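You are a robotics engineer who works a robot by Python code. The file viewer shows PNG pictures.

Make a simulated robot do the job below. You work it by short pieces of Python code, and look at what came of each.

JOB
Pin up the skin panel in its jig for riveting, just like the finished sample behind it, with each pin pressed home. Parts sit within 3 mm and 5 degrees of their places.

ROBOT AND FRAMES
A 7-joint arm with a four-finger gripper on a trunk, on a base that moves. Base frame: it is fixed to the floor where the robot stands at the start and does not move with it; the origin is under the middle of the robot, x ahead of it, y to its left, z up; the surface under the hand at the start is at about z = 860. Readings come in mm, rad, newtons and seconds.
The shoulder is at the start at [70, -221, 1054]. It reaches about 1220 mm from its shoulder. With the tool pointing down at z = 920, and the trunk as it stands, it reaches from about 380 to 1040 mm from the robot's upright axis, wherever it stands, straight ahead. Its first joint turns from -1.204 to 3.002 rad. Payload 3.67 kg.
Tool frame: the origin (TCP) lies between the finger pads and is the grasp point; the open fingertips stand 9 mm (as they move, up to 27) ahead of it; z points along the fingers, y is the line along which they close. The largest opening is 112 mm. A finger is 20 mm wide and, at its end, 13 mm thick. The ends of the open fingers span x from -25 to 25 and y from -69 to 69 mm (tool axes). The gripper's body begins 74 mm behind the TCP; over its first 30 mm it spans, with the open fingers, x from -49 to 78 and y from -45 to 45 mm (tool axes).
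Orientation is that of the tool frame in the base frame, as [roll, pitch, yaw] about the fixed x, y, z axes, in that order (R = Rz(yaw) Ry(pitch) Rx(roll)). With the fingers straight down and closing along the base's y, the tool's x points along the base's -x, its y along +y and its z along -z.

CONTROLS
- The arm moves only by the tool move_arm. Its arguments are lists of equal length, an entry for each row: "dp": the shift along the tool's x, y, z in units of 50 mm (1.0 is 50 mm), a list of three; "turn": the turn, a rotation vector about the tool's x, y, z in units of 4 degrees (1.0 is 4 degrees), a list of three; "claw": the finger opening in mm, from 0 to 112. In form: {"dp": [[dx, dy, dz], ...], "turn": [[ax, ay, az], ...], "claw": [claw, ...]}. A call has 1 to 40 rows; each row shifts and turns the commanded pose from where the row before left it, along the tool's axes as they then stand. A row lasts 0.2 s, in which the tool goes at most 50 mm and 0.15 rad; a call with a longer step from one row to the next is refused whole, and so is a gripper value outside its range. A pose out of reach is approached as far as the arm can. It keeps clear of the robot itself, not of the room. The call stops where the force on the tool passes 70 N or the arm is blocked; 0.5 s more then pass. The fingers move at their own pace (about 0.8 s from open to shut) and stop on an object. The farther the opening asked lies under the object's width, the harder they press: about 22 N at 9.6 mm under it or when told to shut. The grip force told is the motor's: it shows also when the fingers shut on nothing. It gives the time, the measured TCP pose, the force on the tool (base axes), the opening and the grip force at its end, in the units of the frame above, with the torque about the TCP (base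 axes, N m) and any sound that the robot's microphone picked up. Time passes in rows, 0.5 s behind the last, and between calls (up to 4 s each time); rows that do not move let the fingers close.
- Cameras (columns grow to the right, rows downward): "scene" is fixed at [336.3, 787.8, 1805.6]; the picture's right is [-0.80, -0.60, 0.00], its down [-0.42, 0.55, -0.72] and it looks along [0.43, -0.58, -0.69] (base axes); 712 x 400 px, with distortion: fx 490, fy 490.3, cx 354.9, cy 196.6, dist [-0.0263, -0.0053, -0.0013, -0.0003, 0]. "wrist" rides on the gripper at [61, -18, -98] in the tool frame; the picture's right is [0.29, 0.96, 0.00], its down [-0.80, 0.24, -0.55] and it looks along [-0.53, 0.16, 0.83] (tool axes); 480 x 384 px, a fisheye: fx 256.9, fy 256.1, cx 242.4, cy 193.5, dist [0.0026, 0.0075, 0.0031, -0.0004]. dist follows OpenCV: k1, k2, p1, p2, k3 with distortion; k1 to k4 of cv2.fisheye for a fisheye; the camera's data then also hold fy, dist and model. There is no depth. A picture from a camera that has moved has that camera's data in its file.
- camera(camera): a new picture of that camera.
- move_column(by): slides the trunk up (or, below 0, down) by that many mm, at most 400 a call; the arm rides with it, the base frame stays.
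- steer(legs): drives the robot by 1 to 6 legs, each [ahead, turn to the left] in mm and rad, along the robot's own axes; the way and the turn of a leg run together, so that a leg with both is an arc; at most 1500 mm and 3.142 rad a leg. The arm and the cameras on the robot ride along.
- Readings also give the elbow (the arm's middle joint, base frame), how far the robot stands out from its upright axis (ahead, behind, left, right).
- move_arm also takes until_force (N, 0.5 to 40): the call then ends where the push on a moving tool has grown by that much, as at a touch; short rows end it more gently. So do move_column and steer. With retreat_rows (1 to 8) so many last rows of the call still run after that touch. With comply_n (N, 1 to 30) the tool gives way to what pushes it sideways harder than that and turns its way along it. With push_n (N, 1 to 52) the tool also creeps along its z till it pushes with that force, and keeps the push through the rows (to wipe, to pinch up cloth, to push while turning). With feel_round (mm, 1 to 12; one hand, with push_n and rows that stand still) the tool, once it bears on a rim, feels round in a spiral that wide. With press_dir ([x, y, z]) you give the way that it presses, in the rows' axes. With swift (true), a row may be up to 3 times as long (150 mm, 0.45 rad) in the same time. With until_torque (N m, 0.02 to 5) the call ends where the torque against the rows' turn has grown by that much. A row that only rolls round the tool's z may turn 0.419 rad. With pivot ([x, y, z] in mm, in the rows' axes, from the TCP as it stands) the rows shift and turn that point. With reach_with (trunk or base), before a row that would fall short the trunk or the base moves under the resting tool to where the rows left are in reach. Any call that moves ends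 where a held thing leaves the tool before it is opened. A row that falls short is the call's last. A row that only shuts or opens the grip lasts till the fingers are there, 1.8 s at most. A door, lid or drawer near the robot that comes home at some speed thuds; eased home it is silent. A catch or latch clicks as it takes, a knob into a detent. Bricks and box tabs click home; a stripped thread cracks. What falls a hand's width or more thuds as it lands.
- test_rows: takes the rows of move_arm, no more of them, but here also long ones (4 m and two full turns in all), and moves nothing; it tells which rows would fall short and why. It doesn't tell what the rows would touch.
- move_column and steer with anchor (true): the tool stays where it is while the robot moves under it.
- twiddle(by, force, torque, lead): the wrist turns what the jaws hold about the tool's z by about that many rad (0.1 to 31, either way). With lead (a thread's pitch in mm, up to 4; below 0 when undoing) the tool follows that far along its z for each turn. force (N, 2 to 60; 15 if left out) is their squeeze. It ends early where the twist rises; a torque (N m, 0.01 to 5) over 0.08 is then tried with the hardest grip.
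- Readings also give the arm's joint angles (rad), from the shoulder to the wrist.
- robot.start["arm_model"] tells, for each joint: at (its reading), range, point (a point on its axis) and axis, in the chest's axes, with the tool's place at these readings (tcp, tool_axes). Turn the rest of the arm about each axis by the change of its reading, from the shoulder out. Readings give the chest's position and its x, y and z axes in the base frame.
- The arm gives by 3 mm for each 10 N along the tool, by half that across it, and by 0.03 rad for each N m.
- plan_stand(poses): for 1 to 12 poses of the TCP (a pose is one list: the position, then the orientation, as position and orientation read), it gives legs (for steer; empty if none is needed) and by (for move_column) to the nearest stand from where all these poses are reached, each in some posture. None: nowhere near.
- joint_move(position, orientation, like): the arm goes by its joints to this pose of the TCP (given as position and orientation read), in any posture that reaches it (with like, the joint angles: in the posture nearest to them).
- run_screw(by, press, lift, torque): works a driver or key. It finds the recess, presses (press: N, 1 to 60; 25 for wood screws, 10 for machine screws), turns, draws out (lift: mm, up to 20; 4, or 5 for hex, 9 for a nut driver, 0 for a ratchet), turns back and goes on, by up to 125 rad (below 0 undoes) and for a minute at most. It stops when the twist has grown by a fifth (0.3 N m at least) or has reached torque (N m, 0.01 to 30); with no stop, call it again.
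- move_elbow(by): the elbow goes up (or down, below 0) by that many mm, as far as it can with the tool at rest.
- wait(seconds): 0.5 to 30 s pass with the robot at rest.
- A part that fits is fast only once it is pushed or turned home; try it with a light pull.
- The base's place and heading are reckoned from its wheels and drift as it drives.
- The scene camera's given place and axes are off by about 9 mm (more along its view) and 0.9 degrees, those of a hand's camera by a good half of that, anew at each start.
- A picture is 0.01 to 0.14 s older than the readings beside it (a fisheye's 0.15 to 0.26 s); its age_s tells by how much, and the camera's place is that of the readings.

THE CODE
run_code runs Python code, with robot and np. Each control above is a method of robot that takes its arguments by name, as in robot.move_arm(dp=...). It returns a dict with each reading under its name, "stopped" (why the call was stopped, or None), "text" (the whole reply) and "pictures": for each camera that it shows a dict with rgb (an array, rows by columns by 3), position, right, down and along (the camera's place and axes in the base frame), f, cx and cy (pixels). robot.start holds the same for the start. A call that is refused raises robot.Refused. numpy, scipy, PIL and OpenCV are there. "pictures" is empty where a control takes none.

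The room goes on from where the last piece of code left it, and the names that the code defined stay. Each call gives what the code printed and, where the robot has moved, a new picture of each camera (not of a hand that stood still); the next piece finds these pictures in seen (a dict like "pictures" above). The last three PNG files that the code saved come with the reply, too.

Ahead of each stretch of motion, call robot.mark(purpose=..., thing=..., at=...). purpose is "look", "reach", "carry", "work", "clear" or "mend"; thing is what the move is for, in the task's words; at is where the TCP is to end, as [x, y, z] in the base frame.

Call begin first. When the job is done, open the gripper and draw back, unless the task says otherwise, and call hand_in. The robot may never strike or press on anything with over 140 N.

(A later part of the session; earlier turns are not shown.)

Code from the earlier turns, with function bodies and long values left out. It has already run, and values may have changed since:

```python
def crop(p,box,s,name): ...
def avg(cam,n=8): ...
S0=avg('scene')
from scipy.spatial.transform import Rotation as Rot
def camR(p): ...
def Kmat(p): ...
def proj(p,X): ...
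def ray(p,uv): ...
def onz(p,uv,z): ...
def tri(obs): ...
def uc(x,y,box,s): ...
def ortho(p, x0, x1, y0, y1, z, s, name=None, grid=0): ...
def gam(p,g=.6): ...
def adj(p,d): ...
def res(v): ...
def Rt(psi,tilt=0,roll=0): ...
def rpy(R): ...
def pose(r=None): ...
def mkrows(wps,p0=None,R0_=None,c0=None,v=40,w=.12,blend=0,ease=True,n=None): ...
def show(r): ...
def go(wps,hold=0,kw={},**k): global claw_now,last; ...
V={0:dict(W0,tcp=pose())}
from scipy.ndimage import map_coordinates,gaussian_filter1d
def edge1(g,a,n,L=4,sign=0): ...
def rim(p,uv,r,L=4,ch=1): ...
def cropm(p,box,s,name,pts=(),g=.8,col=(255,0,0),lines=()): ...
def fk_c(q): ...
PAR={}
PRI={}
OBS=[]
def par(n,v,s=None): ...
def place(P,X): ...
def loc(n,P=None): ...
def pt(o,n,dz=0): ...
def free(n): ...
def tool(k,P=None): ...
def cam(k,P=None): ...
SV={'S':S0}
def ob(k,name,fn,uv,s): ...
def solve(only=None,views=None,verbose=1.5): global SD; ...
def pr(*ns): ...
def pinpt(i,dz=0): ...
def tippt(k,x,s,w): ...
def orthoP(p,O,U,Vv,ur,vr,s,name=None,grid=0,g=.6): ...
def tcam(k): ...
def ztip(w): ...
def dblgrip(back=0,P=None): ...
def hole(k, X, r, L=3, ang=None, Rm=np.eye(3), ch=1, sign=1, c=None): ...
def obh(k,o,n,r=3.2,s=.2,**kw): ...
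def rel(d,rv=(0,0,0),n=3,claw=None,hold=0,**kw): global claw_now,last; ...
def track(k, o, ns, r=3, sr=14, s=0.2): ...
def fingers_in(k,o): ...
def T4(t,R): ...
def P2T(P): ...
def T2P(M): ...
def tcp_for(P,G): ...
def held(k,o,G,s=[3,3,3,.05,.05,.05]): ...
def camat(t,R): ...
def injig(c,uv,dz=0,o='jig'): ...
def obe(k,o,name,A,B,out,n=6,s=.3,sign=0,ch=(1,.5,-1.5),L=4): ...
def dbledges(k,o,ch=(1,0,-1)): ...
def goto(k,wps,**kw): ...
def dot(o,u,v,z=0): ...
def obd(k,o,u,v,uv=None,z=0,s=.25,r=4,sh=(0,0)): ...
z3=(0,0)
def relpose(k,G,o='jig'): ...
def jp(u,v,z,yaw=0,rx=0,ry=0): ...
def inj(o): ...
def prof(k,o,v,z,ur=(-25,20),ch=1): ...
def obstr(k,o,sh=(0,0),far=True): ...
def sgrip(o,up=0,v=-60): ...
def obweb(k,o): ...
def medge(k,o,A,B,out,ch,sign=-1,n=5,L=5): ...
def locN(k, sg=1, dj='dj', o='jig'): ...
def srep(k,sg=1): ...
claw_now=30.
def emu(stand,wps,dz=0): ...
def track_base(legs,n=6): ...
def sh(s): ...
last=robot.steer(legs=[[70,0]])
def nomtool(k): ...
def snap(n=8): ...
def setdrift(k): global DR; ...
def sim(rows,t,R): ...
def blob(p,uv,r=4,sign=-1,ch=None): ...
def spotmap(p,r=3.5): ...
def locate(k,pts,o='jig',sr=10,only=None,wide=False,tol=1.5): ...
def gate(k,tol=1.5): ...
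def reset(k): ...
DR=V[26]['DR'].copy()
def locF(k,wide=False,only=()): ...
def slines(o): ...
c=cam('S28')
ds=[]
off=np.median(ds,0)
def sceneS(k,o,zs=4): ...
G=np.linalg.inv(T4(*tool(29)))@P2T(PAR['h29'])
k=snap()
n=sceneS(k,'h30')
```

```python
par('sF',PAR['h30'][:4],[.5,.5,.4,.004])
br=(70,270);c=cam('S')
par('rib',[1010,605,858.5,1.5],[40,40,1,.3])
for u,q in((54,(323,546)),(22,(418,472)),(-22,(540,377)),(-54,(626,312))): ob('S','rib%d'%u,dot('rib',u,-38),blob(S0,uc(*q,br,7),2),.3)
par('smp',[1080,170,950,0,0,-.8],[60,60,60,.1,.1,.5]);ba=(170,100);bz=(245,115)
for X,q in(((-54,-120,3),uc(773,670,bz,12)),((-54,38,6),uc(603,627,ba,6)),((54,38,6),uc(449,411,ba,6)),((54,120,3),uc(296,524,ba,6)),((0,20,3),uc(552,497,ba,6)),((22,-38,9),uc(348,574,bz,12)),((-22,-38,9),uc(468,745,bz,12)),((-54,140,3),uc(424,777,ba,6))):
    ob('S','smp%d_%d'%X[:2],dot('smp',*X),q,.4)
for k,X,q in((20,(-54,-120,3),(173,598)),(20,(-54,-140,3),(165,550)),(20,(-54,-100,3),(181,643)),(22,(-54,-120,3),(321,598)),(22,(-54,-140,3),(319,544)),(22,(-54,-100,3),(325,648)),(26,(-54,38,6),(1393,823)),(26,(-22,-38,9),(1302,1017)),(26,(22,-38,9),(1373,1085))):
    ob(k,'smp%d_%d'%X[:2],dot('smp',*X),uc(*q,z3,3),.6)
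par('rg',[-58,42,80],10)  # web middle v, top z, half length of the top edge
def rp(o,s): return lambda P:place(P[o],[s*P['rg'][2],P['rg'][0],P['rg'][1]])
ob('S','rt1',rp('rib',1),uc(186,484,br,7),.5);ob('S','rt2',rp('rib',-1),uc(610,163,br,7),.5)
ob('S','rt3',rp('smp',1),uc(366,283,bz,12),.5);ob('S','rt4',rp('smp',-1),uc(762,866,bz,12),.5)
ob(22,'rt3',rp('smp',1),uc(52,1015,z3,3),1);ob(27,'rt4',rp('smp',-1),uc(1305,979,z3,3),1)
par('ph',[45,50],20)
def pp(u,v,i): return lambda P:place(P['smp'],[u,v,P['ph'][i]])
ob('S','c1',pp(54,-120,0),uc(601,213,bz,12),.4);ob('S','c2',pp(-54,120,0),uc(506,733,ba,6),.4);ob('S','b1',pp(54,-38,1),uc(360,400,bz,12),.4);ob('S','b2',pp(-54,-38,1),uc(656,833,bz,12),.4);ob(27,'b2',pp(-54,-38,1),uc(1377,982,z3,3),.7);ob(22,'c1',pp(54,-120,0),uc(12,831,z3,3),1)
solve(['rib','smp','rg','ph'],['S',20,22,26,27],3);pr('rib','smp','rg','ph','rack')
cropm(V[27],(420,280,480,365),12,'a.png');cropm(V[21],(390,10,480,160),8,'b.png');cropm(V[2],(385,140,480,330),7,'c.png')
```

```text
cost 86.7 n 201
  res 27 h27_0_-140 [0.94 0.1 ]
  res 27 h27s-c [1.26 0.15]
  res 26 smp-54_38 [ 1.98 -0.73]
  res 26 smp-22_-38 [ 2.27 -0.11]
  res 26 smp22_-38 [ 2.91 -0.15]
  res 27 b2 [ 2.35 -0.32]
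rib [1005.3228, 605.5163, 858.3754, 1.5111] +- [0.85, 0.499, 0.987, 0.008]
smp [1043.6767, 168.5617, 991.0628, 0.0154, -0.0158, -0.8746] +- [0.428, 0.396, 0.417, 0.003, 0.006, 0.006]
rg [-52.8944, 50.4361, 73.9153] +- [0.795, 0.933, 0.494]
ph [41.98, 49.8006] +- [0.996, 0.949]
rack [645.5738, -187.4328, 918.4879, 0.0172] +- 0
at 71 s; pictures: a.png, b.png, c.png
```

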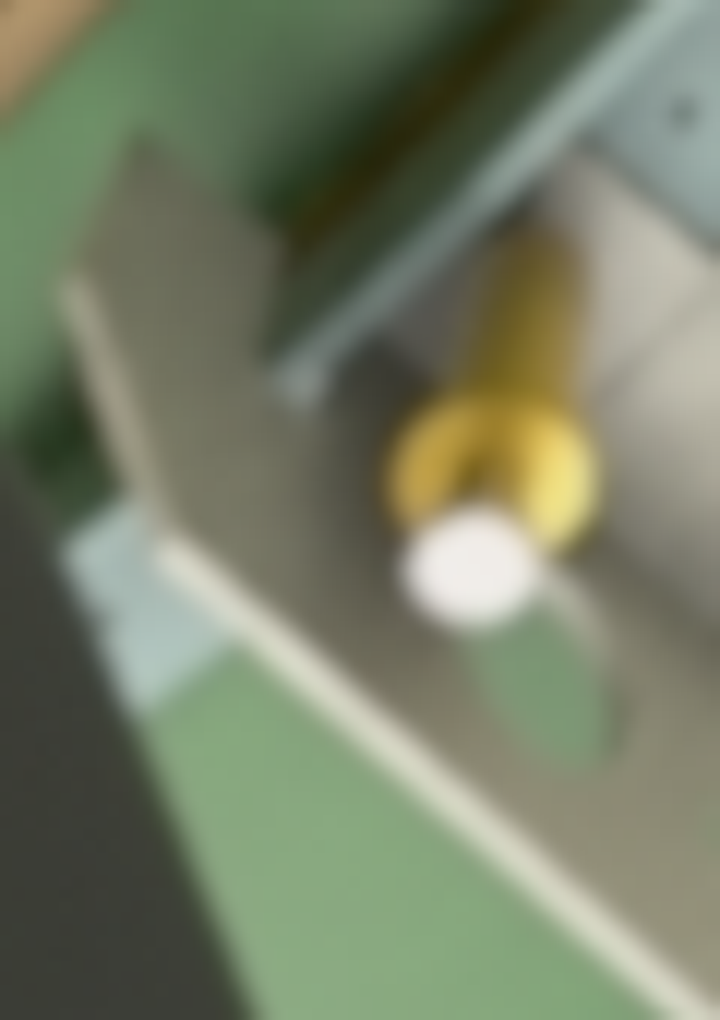

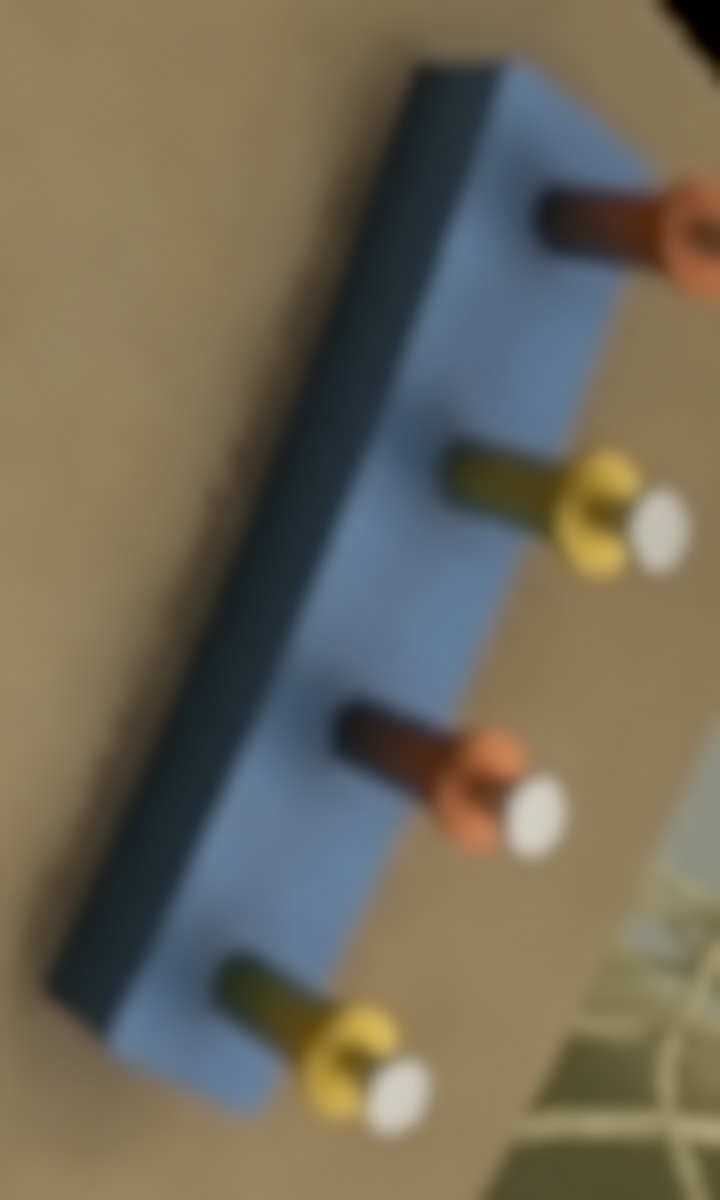

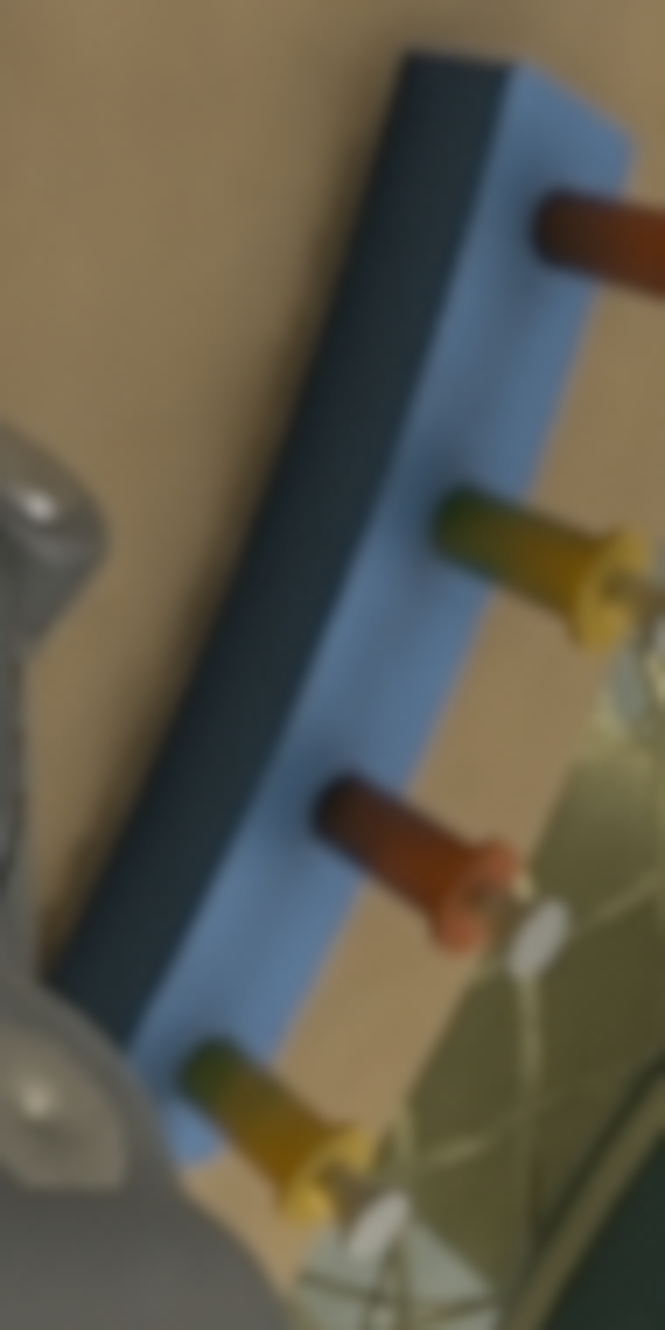

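```python
OBS[:]=[o for o in OBS if not(o[1] in('smp22_-38','smp-22_-38') or o[1].startswith('h27'))]
for X,q in(((22,-38,6),uc(348,574,bz,12)),((-22,-38,6),uc(468,745,bz,12))): ob('S','smp%d_%d'%X[:2],dot('smp',*X),q,.4)
for k,X,q in((26,(-22,-38,6),(1302,1017)),(26,(22,-38,6),(1373,1085))): ob(k,'smp%d_%d'%X[:2],dot('smp',*X),uc(*q,z3,3),1)
par('rib',[1010,605,852.4,1.5],[40,40,1,.3])
for u,q in((54,(323,546)),(22,(418,472)),(-22,(540,377)),(-54,(626,312))): ob('S','rib%d'%u,dot('rib',u,-38,6 if abs(u)<30 else 9),blob(S0,uc(*q,br,7),2),.3)
solve(['rib','smp','rg','ph'],['S',20,22,26,27],3);pr('rib','smp','rg','ph')
P=PAR['rib'];M=P2T(P)
orthoP(cam('S'),place(P,[0,PAR['rg'][0]+1.5,0]),-M[:3,0],[0,0,-1],(-100,100),(-60,10),7,'a.png',grid=10,g=1)
def ribgrip(up=0,u=10):
    P=PAR['rib'];return place(P,[u,PAR['rg'][0],PAR['rg'][1]-20+30.5+up]),Rt(np.degrees(P[3]))
t,R=ribgrip();print(t)
h=last['robot x, y, heading'][2];fw=np.array([np.cos(h),np.sin(h),0]);Di=np.linalg.inv(DR)
for d in(130,160,190):
    t2=(Di@np.r_[t,1])[:3]-fw*d
    print(d,robot.test_rows(**mkrows([(pose()[0]+[0,0,60],None),([770,380,1010],Rt(-10)),(t2+[-10,-10,70],R),(t2,R)],v=80,w=.3))['text'])
```

```text
cost 59.9 n 188
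  res 26 smp-54_38 [ 2.09 -0.74]
  res 27 b2 [ 2.41 -0.34]
  res 26 smp22_-38 [ 3.28 -1.79]
rib [1004.6733, 605.7363, 852.4063, 1.5093] +- [0.868, 0.485, 0.987, 0.008]
smp [1043.7509, 168.5767, 991.1504, 0.0146, -0.0163, -0.8765] +- [0.429, 0.405, 0.438, 0.003, 0.006, 0.006]
rg [-54.36, 51.5124, 73.8402] +- [0.748, 0.894, 0.451]
ph [41.8365, 49.8989] +- [1.02, 0.967]
[1059.55  612.38  914.42]
130 every row is in reach
160 every row is in reach
190 every row is in reach
at 71 s; pictures: scene, wrist, a.png
```

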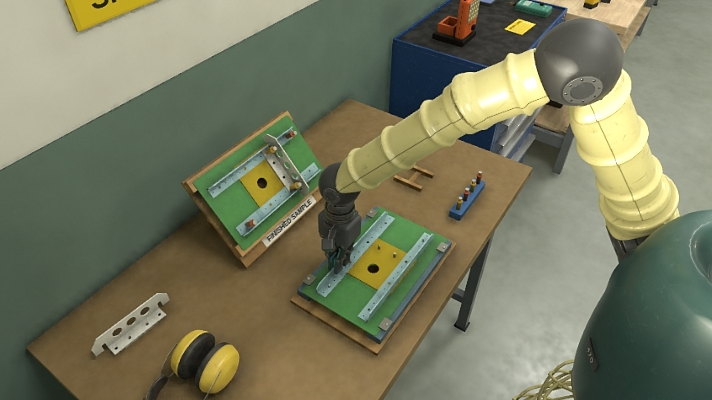

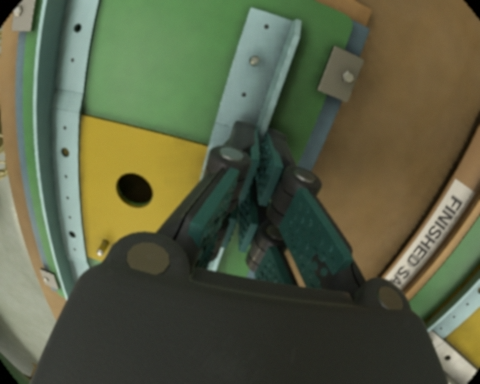

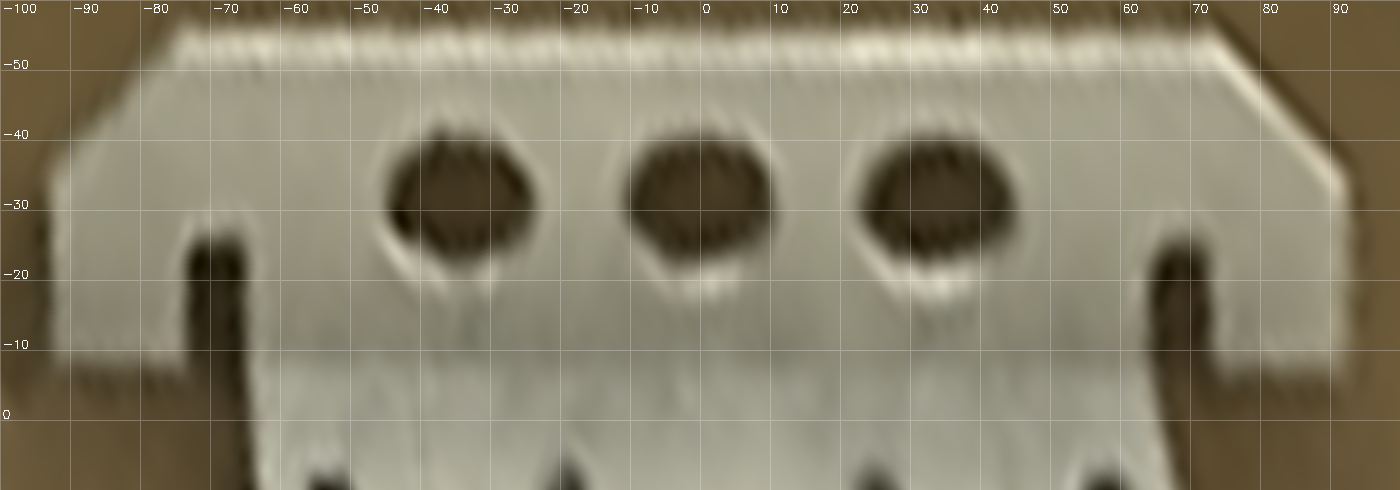

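```python
def cat(*rs): return {k:sum([list(r[k]) for r in rs],[]) for k in('dp','turn','claw')}
def still(cl): return dict(dp=[[0,0,0]]*len(cl),turn=[[0,0,0]]*len(cl),claw=[float(c) for c in cl])
def run(rows,**kw):
    global last,claw_now
    last=robot.move_arm(**rows,**kw);claw_now=rows['claw'][-1];show(last);return last
t,R=tool(30);robot.mark(purpose='clear',thing='second stringer',at=[790,350,1025])
run(cat(still([14,26,30]),mkrows([(t+[0,0,50],R,30),([790,350,1025],Rt(-10),34)],p0=t,R0_=R,c0=30,v=30,w=.14,blend=.7)))
robot.mark(purpose='reach',thing='rib',at=ribgrip()[0].tolist())
last=robot.steer(legs=[[150,0]]);show(last)
k=snap();SV['S31']=avg('scene',4)
cropm(V[k],(0,0,480,384),3,'a.png',[proj(cam(k),dot('smp',*X)(PAR)) for X in((-54,140,3),(-54,38,6),(0,20,3))]+[proj(cam(k),dot('rib',u,-38,6 if abs(u)<30 else 9)(PAR)) for u in(-54,-22,22,54)])
```

```text
stop None |pos [786.6, 357.9, 1024.7] ori [3.14, -0.003, 2.983] F [0.1, 0.0, -0.5] T [-0.02, 0.01, -0.01] w 33.0 g 0.1 q [2.592, -0.047, 0.157, 1.604, -0.047, -0.99, 0.902] elb [475.4, 73.8, 1478.8] base [60.9, 38.2, 0.554] chest [60.4, 37.9, 1055.5] ["joints allow a turn about the tool's z of: [0.873, -4.538]"]
stop None |pos [915.1, 439.2, 1023.4] ori [3.14, -0.005, 2.983] F [-0.1, -0.4, -0.3] T [-0.04, 0.04, 0.03] w 33.0 g 0.1 q [2.592, -0.045, 0.157, 1.604, -0.045, -0.99, 0.904] elb [606.5, 154.2, 1480.7] base [189.4, 119.0, 0.565] chest [188.5, 117.1, 1056.6] []
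wrist std 1.3743488
view 31
scene std 0.6189787
at 77 s; pictures: scene, wrist, a.png
```

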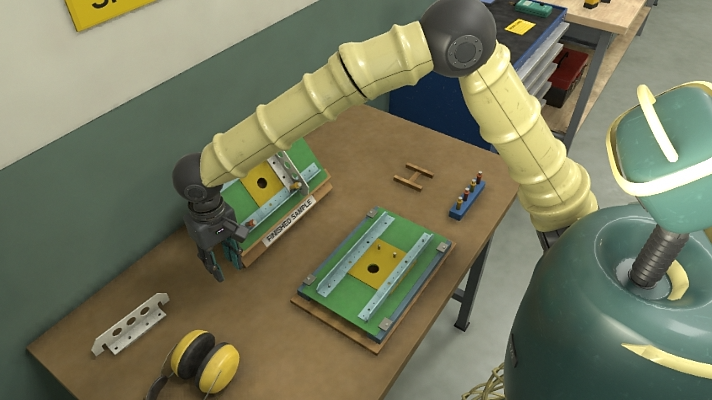

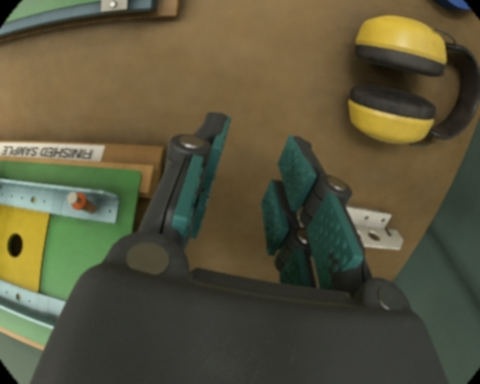

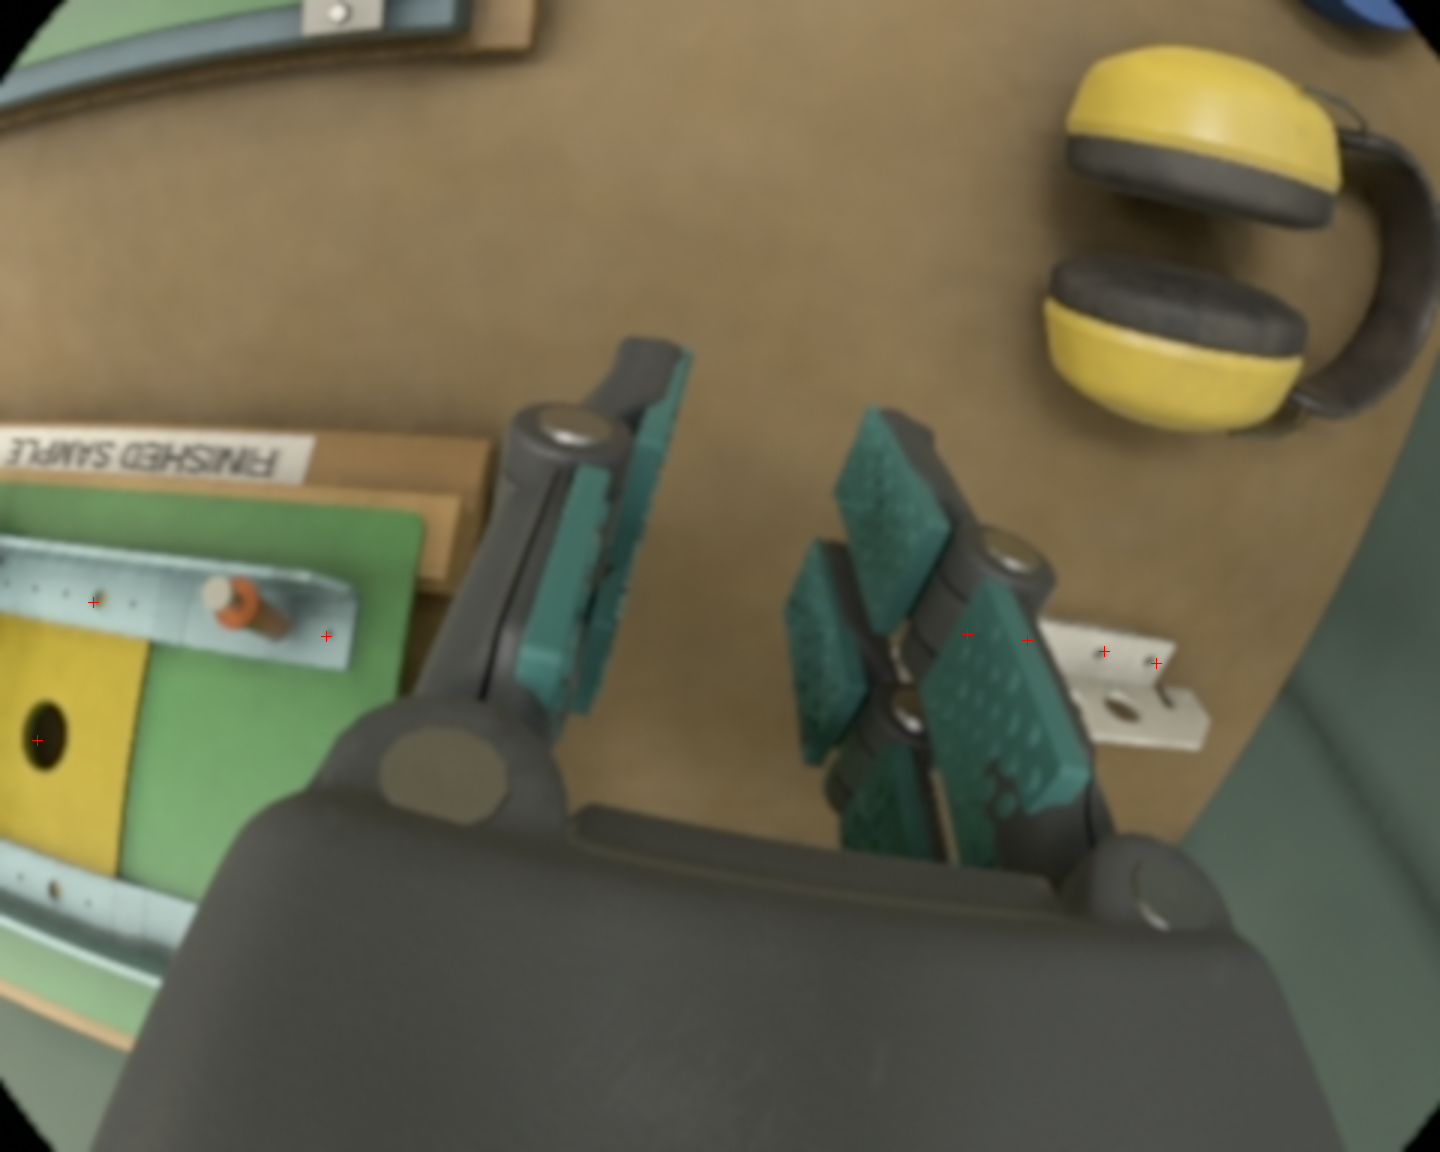

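```python
t,R=ribgrip(42,15)
goto(31,[([1015,560,1005],Rt(60),34),(t+[-4,-4,0],R,32)],v=35,w=.14,blend=1.2)
k=snap()
RH=[(u,-38,6 if abs(u)<30 else 9) for u in(-54,-22,22,54)]
def rlines(o): return [place(PAR[o],np.c_[np.linspace(-74,74,20),np.full(20,PAR['rg'][0]),np.full(20,PAR['rg'][1])])]
cropm(V[k],(0,0,480,384),3,'a.png',[proj(cam(k),dot('rib',*X)(PAR)) for X in RH],lines=[proj(cam(k),l) for l in rlines('rib')])
```

```text
stop None |pos [1049.1, 622.2, 957.7] ori [3.14, -0.004, -1.618] F [0.7, 0.4, -0.1] T [-0.01, -0.01, 0.03] w 33.0 g 0.1 q [2.028, -0.031, 0.499, 0.756, -0.443, -1.347, -0.595] elb [752.1, 250.7, 1256.6] base [185.0, 116.2, 0.563] chest [188.8, 117.3, 1056.3] ["joints allow a turn about the tool's z of: [3.84, -2.618]"]
wrist std 3.2724347
view 32
at 81 s; pictures: scene, wrist, a.png
```

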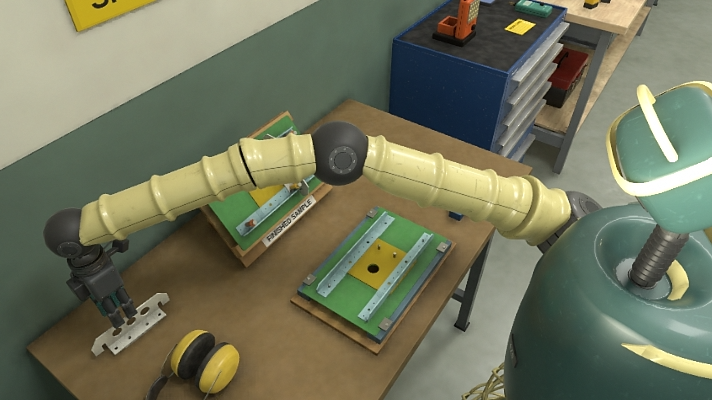

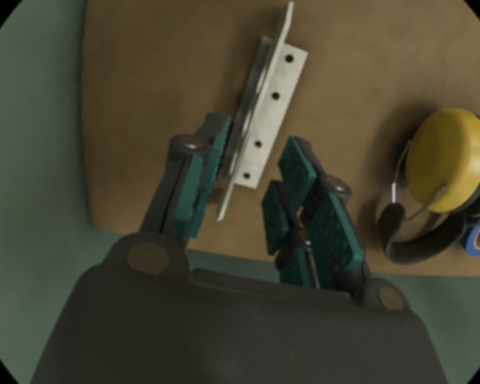

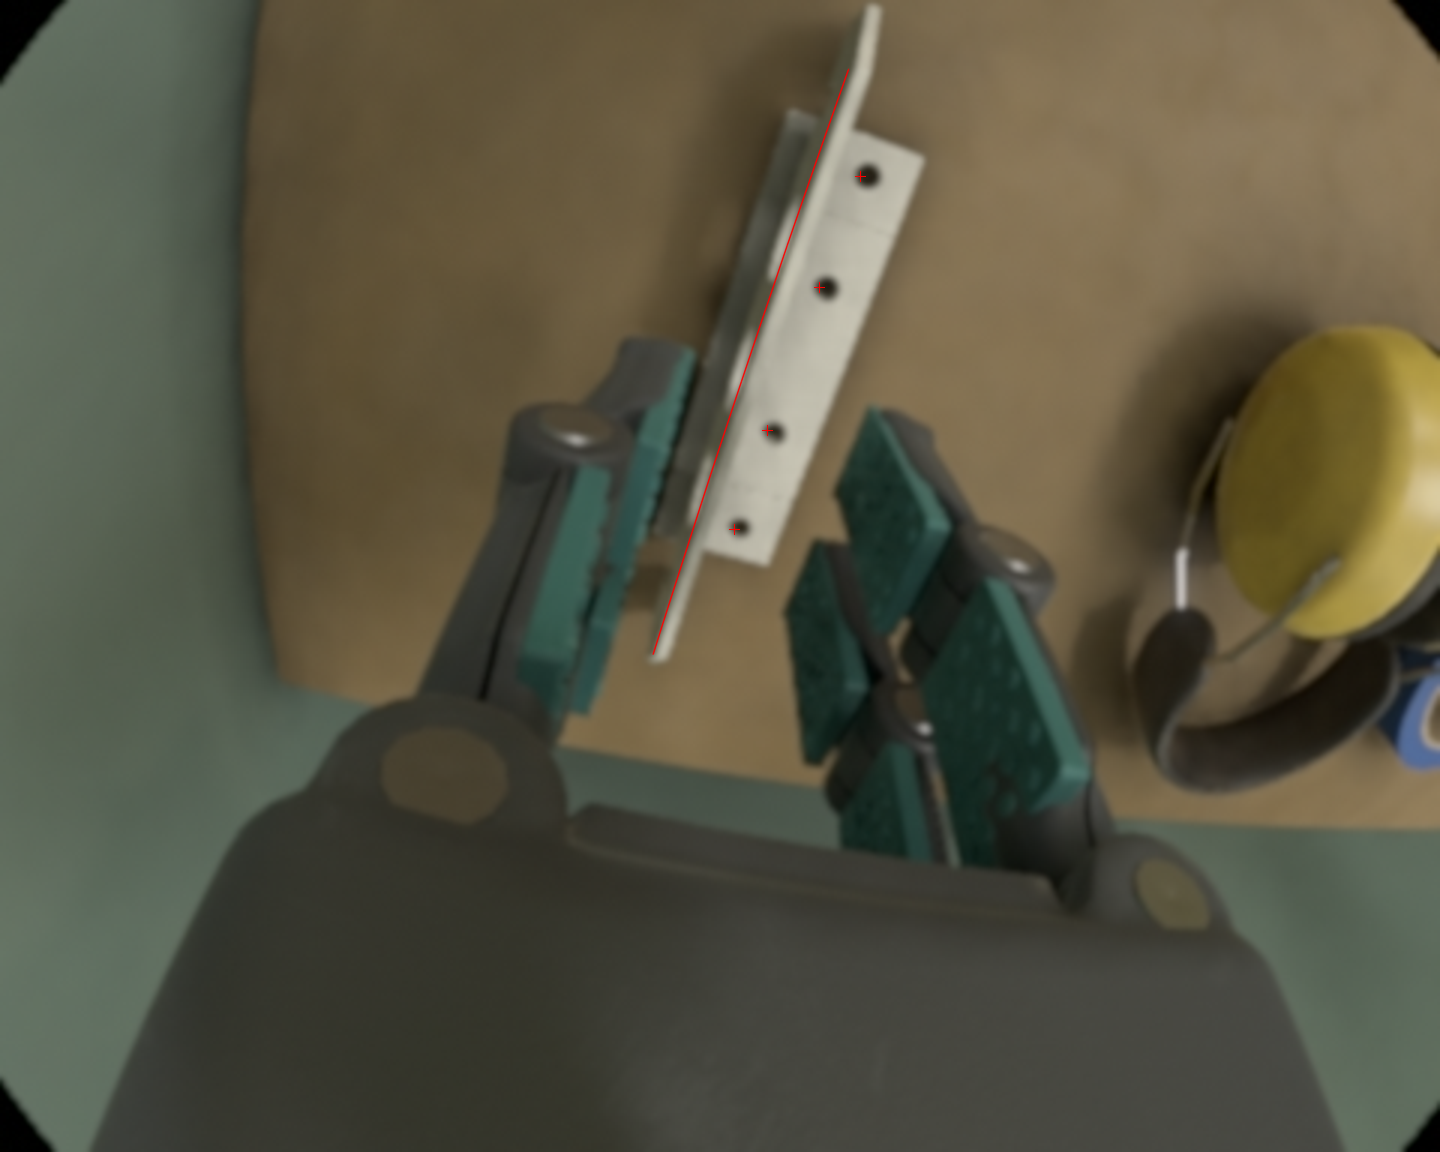

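```python
def obhx(k,o,X,r=3,s=.25,sh=(0,0),**kw):
    c=cam(k);W=dot(o,*X)(PAR);u,rr,e=hole(k,onz(c,proj(c,W)+sh,W[2]),r,**kw);print(k,o,X,u,'d',u-proj(c,W),'r %.2f rms %.2f'%(rr,e));ob(k,'%s_%d_%d'%(o,X[0],X[1]),dot(o,*X),u,s)
par('rb',PAR['rib'],[5,5,2,.05])
for X in RH: obhx(32,'rb',X,sh=(2,0))
solve(['rb'],[32]);pr('rb');gate(32)
def profv(k,o,u,z,vr=(-70,-15)):
    from scipy.signal import find_peaks
    vs=np.arange(*vr,.1);c=cam(k);g=0
    for uu in np.linspace(u-2,u+2,5):
        U=proj(c,place(PAR[o],np.c_[0*vs+uu,vs,0*vs+z]));g=g+map_coordinates(c['f32'][...,2],[U[:,1],U[:,0]],order=3)/5
    d=gaussian_filter1d(g,3,order=1)*10;i=find_peaks(np.abs(d),height=5)[0];print(k,u,z,'cam',(c['position']-PAR[o][:3])@P2T(PAR[o])[:3,:3],[(round(float(vs[j]),1),int(d[j])) for j in i])
for u,z in((-66,51),(62,51),(-61,9),(0,6)):profv(32,'rb',u,z)
def ribgrip(up=0,u=10):
    P=PAR['rb'];return place(P,[u,PAR['rg'][0],51-20+30.5+up]),Rt(np.degrees(P[3]))
cropm(V[25],(180,0,380,250),4,'a.png',[proj(camat(*ribgrip(0,u)),dot('rb',*X)(PAR)) for X in RH for u in(15,)])
```

```text
32 rb (-54, -38, 9) [288.88  58.21] d [ 2.39 -0.11] r 2.99 rms 0.04
32 rb (-22, -38, 6) [275.14  95.59] d [2.55 0.42] r 2.93 rms 0.11
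32 rb (22, -38, 6) [257.73 143.74] d [2.24 0.61] r 2.75 rms 0.24
32 rb (54, -38, 9) [246.24 175.42] d [ 1.84 -0.54] r 2.69 rms 0.07
cost 6.2 n 8
  res 32 rb_22_-38 [-0.11 -0.56]
  res 32 rb_54_-38 [0.14 0.56]
rb [1002.8651, 605.3844, 852.4487, 1.5078] +- [0.142, 0.216, 0.647, 0.003]
32 -66 51 cam [-52.16 -72.8  211.36] [(-57.7, 6), (-55.1, 60), (-51.7, -58)]
32 62 51 cam [-52.16 -72.8  211.36] [(-68.1, -6), (-55.4, 43), (-52.0, -40), (-22.3, -15)]
32 -61 9 cam [-52.16 -72.8  211.36] [(-62.5, 18), (-54.9, -5), (-50.4, 48), (-46.5, -9), (-26.0, -43)]
32 0 6 cam [-52.16 -72.8  211.36] [(-62.7, 12), (-54.4, 35), (-51.9, -26), (-49.9, 34), (-25.3, -44)]
at 81 s; pictures: a.png
```

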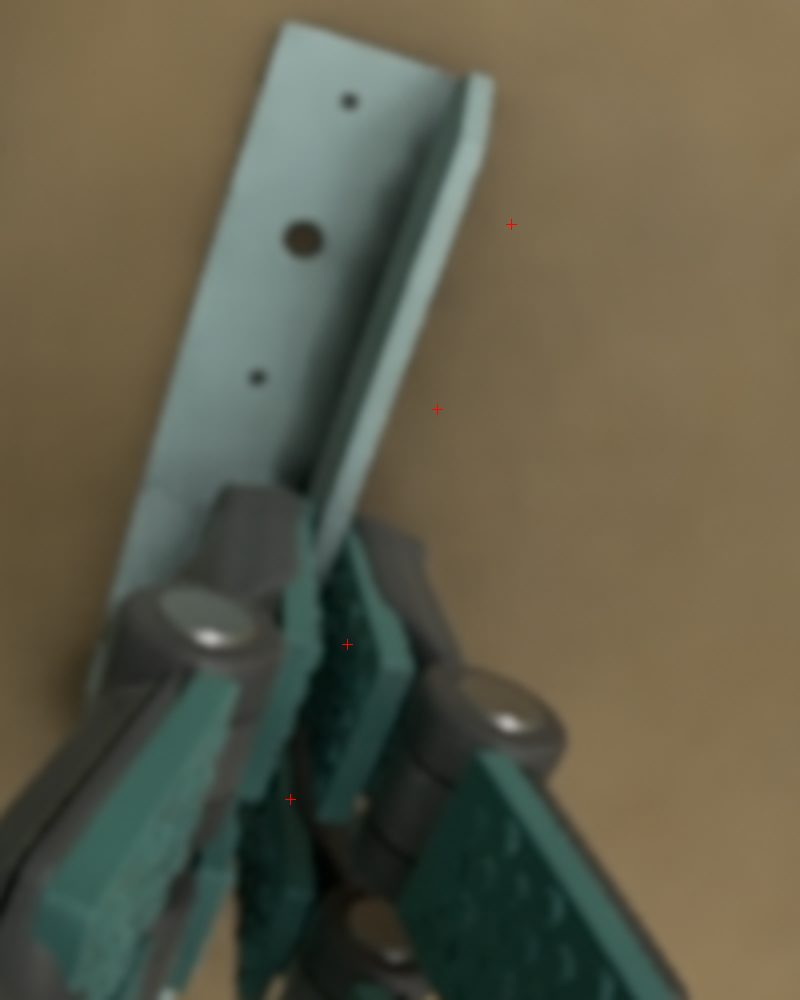

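```python
PAR['rg'][:]=[-53.5,51,74]
t,R=ribgrip(0,6)
goto(32,[(t+[0,0,24],R,28),(t,R,24)],v=14,blend=.6)
k=snap();locate(k,[X+(6,) for X in RH[:3]],'rb',wide=True);t1,R1=tool(k);d=R1.T@(t-t1);print(d);assert np.abs(d).max()<6
goto(k,[(t,R,0)],n=3,hold=2)
k=snap()
cropm(V[k],(180,0,380,250),5,'a.png',[proj(cam(k),dot('rb',*X)(PAR)) for X in RH],lines=[proj(cam(k),l) for l in rlines('rb')])
```

```text
stop None |pos [1050.9, 620.1, 912.8] ori [-3.134, 0.004, -1.621] F [-0.3, 0.1, 0.3] T [-0.06, 0.03, 0.0] w 23.1 g 0.1 q [2.002, -0.014, 0.508, 0.812, -0.48, -1.269, -0.569] elb [763.3, 247.1, 1243.8] base [185.0, 116.2, 0.563] chest [188.8, 117.2, 1055.8] ["joints allow a turn about the tool's z of: [3.84, -2.618]"]
wrist std 3.6252685
view 33
shift [0 1]
(-54, -38, 9, 6) blob ran off [302.83  67.36] -> [229.83 294.91]
(-22, -38, 6, 6) blob ran off [284.29 114.46] -> [296.72  31.51]
cost 0.0 n 2
Traceback (most recent call last):
  File "code57", line 5, in <module>
    k=snap();locate(k,[X+(6,) for X in RH[:3]],'rb',wide=True);t1,R1=tool(k);d=R1.T@(t-t1);print(d);assert np.abs(d).max()<6
             ~~~~~~^^^^^^^^^^^^^^^^^^^^^^^^^^^^^^^^^^^^^^^^^^^
  File "code46", line 23, in locate
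    solve(only or ['v%d'%k],[k]);gate(k,tol)
                                 ~~~~^^^^^^^
  File "code46", line 33, in gate
    assert m<tol and n>=3,'bad fit %.1f px, %d obs'%(m,n)
           ^^^^^^^^^^^^^^
AssertionError: bad fit 0.0 px, 1 obs
at 82 s; pictures: scene, wrist
```

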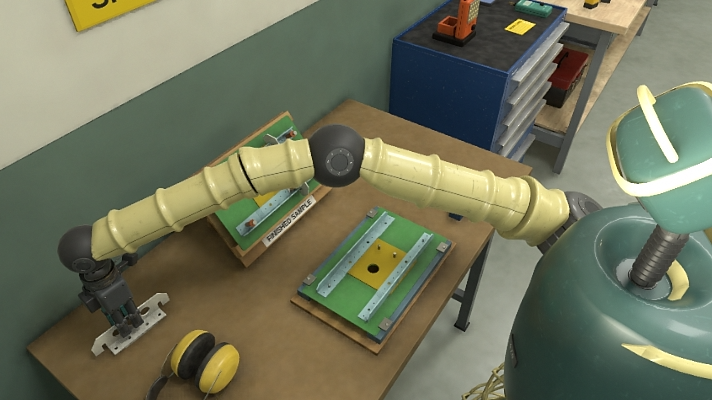

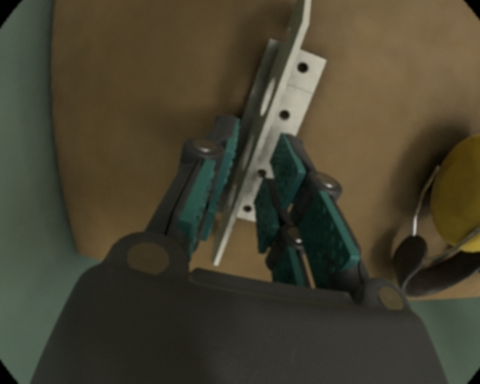

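```python
reset(33)
for X in (RH[0],RH[1],RH[3]): obhx(33,'rb',X)
solve(['v33','v32','rb'],[32,33]);gate(33);pr('rb','v33')
for u,z in((-60,51),(62,51)):profv(33,'rb',u,z)
t,R=ribgrip(0,6);t1,R1=tool(33);d=R1.T@(t-t1);print(d,Rot.from_matrix(R1.T@R).as_rotvec()*1000);assert np.abs(d).max()<5
goto(33,[(t,R,0)],n=3,hold=2)
k=snap()
cropm(V[k],(180,0,380,280),4,'a.png',[proj(cam(k),dot('rb',*X)(PAR)) for X in RH],lines=[proj(cam(k),l) for l in rlines('rb')])
```

```text
33 rb (-54, -38, 9) [302.27  67.21] d [-0.56  0.84] r 3.09 rms 0.04
33 rb (-22, -38, 6) [284.09 114.58] d [-0.21  2.12] r 3.14 rms 0.07
33 rb (54, -38, 9) [246.91 208.34] d [-1.52  0.57] r 2.87 rms 0.10
cost 16.9 n 14
  res 32 rb_-54_-38 [0.3  0.39]
  res 32 rb_22_-38 [-0.19 -0.56]
  res 32 rb_54_-38 [-0.03  0.54]
  res 33 rb_-22_-38 [-0.5  -1.06]
  res 33 rb_54_-38 [0.38 0.2 ]
rb [1003.121, 605.9349, 852.6153, 1.5037] +- [0.383, 0.399, 0.51, 0.002]
v33 [-0.1823, -0.3114, -0.1341, 0.0, -0.0003, -0.0015] +- [0.378, 0.38, 0.435, 0.002, 0.002, 0.002]
33 -60 51 cam [-56.11 -72.8  165.29] [(-65.0, 31), (-61.9, -12), (-54.7, 73), (-51.5, -16), (-38.6, -64)]
33 62 51 cam [-56.11 -72.8  165.29] [(-69.7, -5), (-68.3, 14), (-55.0, 51), (-51.7, -46), (-23.2, -17)]
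[ 0.81 -0.65 -1.85] [-7.65  4.29  5.01]
stop None |pos [1049.9, 618.9, 916.4] ori [3.138, 0.002, -1.625] F [-0.6, 0.2, 0.3] T [0.04, 0.03, 0.04] w 3.2 g 18.6 q [2.0, -0.012, 0.51, 0.805, -0.473, -1.281, -0.567] elb [763.1, 245.5, 1245.0] base [185.0, 116.2, 0.563] chest [188.9, 117.1, 1055.8] ['mean force: [0.63, 0.27, 0.08]', "joints allow a turn about the tool's z of: [3.84, -2.618]"]
wrist std 3.1760793
view 34
at 84 s; pictures: scene, wrist, a.png
```

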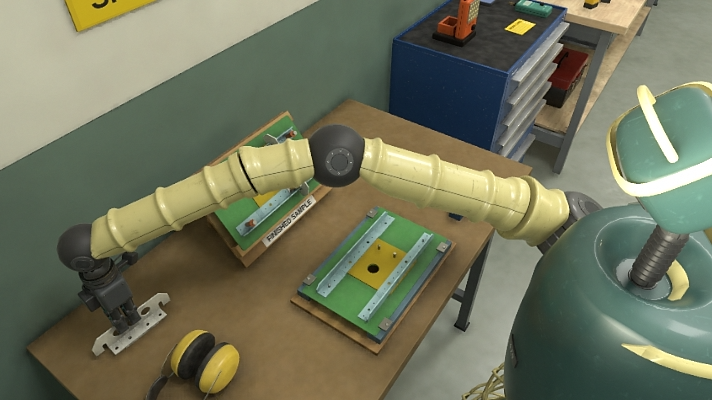

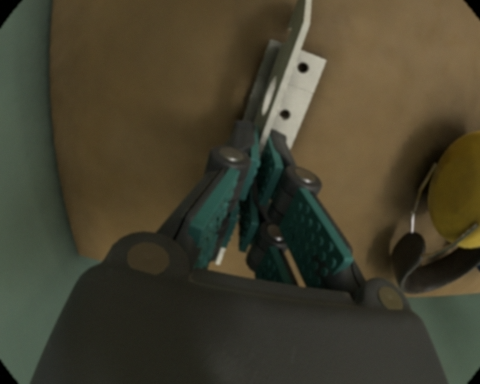

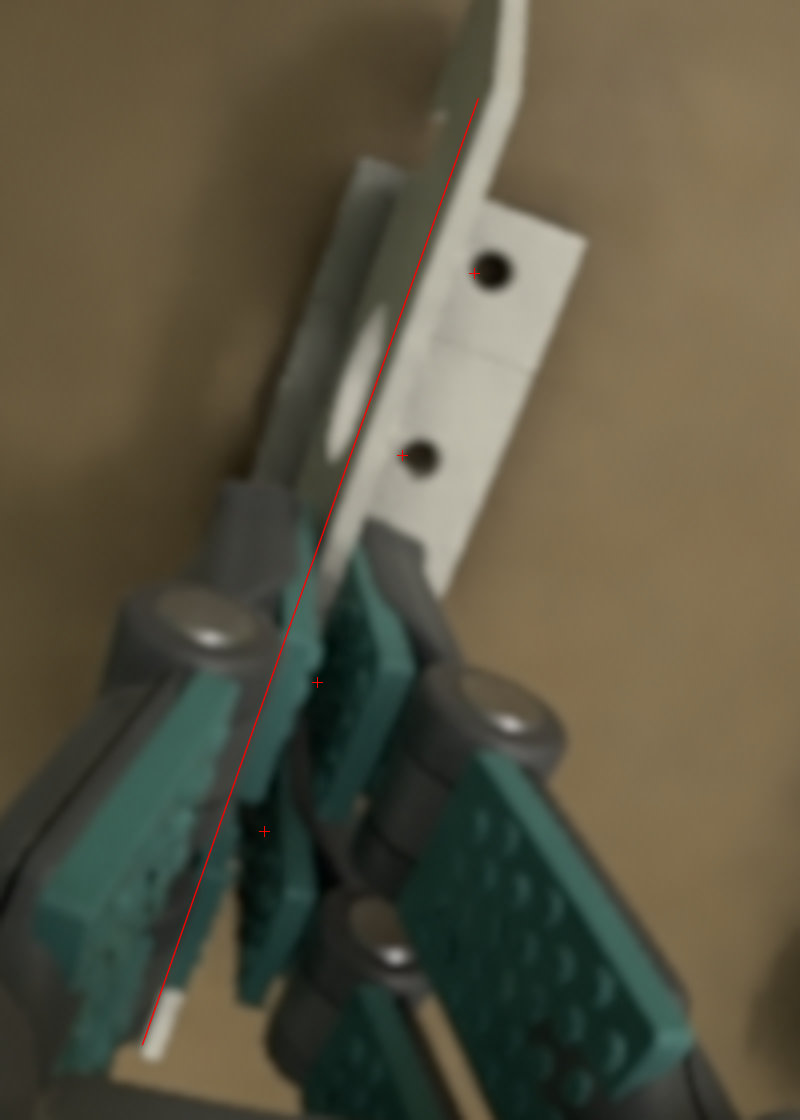

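```python
def obrib(k,o,sh=(0,0)):
    for X in RH[:2]: obhx(k,o,X,sh=sh,s=.3)
def obribe(k,o):
    obe(k,o,'w1',[-70,-55,51],[-42,-55,51],[0,-1,0],4,sign=-1,ch=(0,0,1),L=3);obe(k,o,'w2',[58,-51.8,51],[70,-51.8,51],[0,1,0],3,sign=-1,ch=(0,0,1),L=3)
obrib(34,'rb',(4.5,0));PRI['v34'][1][:]=[3,3,.7,.002,.002,.01];solve(['v34'],[34]);obribe(34,'rb');solve(['v34'],[34]);gate(34);pr('v34')
G=np.linalg.inv(T4(*tool(34)))@P2T(PAR['rb']);print(np.round(G,4).tolist())
t,R=tool(34);robot.mark(purpose='carry',thing='rib',at=tcp_for(jp(0,0,0),G)[0].tolist())
goto(34,[(t+[0,0,55],R),([1010,515,1030],Rt(65)),([845,300,1025],Rt(8))],v=36,blend=1.1)
last=robot.steer(legs=[[-155,0]]);show(last)
k=snap();held(k,'h35',G,[1,1,1,.01,.005,.01])
SF=[(0,v,0 if abs(v)<70 else -3) for v in(-140,-100,-56,-19,0,19,56,100,140)]
cropm(V[k],(0,0,480,384),3,'a.png',[proj(cam(k),dot('h35',*X)(PAR)) for X in RH[:2]]+[proj(cam(k),dot(o,*X)(PAR)) for X in SF for o in('sN','sF')])
```

```text
34 rb (-54, -38, 9) [302.52  67.28] d [ 4.3 -0.7] r 3.10 rms 0.06
34 rb (-22, -38, 6) [284.62 114.18] d [4.41 0.82] r 3.13 rms 0.18
cost 5.3 n 4
  res 34 rb_-54_-38 [0.   0.61]
  res 34 rb_-22_-38 [-0.04 -0.73]
34 rb w1 [-0.81 -0.57 -0.19 -0.07]
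34 rb w2 [ 1.2  -1.69 -1.66]
cost 16.9 n 11
  res 34 rb_-54_-38 [0.2  0.71]
  res 34 rb_-22_-38 [-0.2  -0.79]
  res 34 rbw2 [-2.34  0.49  0.41]
v34 [2.527, 0.8274, -0.5957, 0.0001, -0.0, -0.0001] +- [0.159, 0.228, 0.644, 0.002, 0.002, 0.002]
[[-1.0, 0.0006, -0.002, 6.7437], [0.0006, 1.0, 0.0029, 54.4337], [0.002, 0.0029, -1.0, 62.0113], [0.0, 0.0, 0.0, 1.0]]
stop None |pos [840.2, 306.6, 1025.7] ori [-3.138, 0.002, -2.991] F [-0.6, 0.5, -0.8] T [0.0, 0.03, 0.01] w 3.2 g 18.9 q [2.81, 0.08, 0.133, 1.969, -0.164, -0.859, 0.62] elb [555.7, 44.1, 1532.7] base [185.0, 116.2, 0.563] chest [188.7, 117.2, 1056.1] ["joints allow a turn about the tool's z of: [1.396, -4.363]"]
stop None |pos [708.4, 228.1, 1024.2] ori [-3.135, 0.0, -2.988] F [1.0, 0.0, -1.7] T [-0.03, 0.06, -0.01] w 3.2 g 18.7 q [2.808, 0.082, 0.134, 1.967, -0.164, -0.86, 0.62] elb [423.5, -38.0, 1532.7] base [55.9, 35.5, 0.57] chest [58.1, 34.6, 1055.4] []
wrist std 2.6398487
view 35
at 89 s; pictures: scene, wrist, a.png
```

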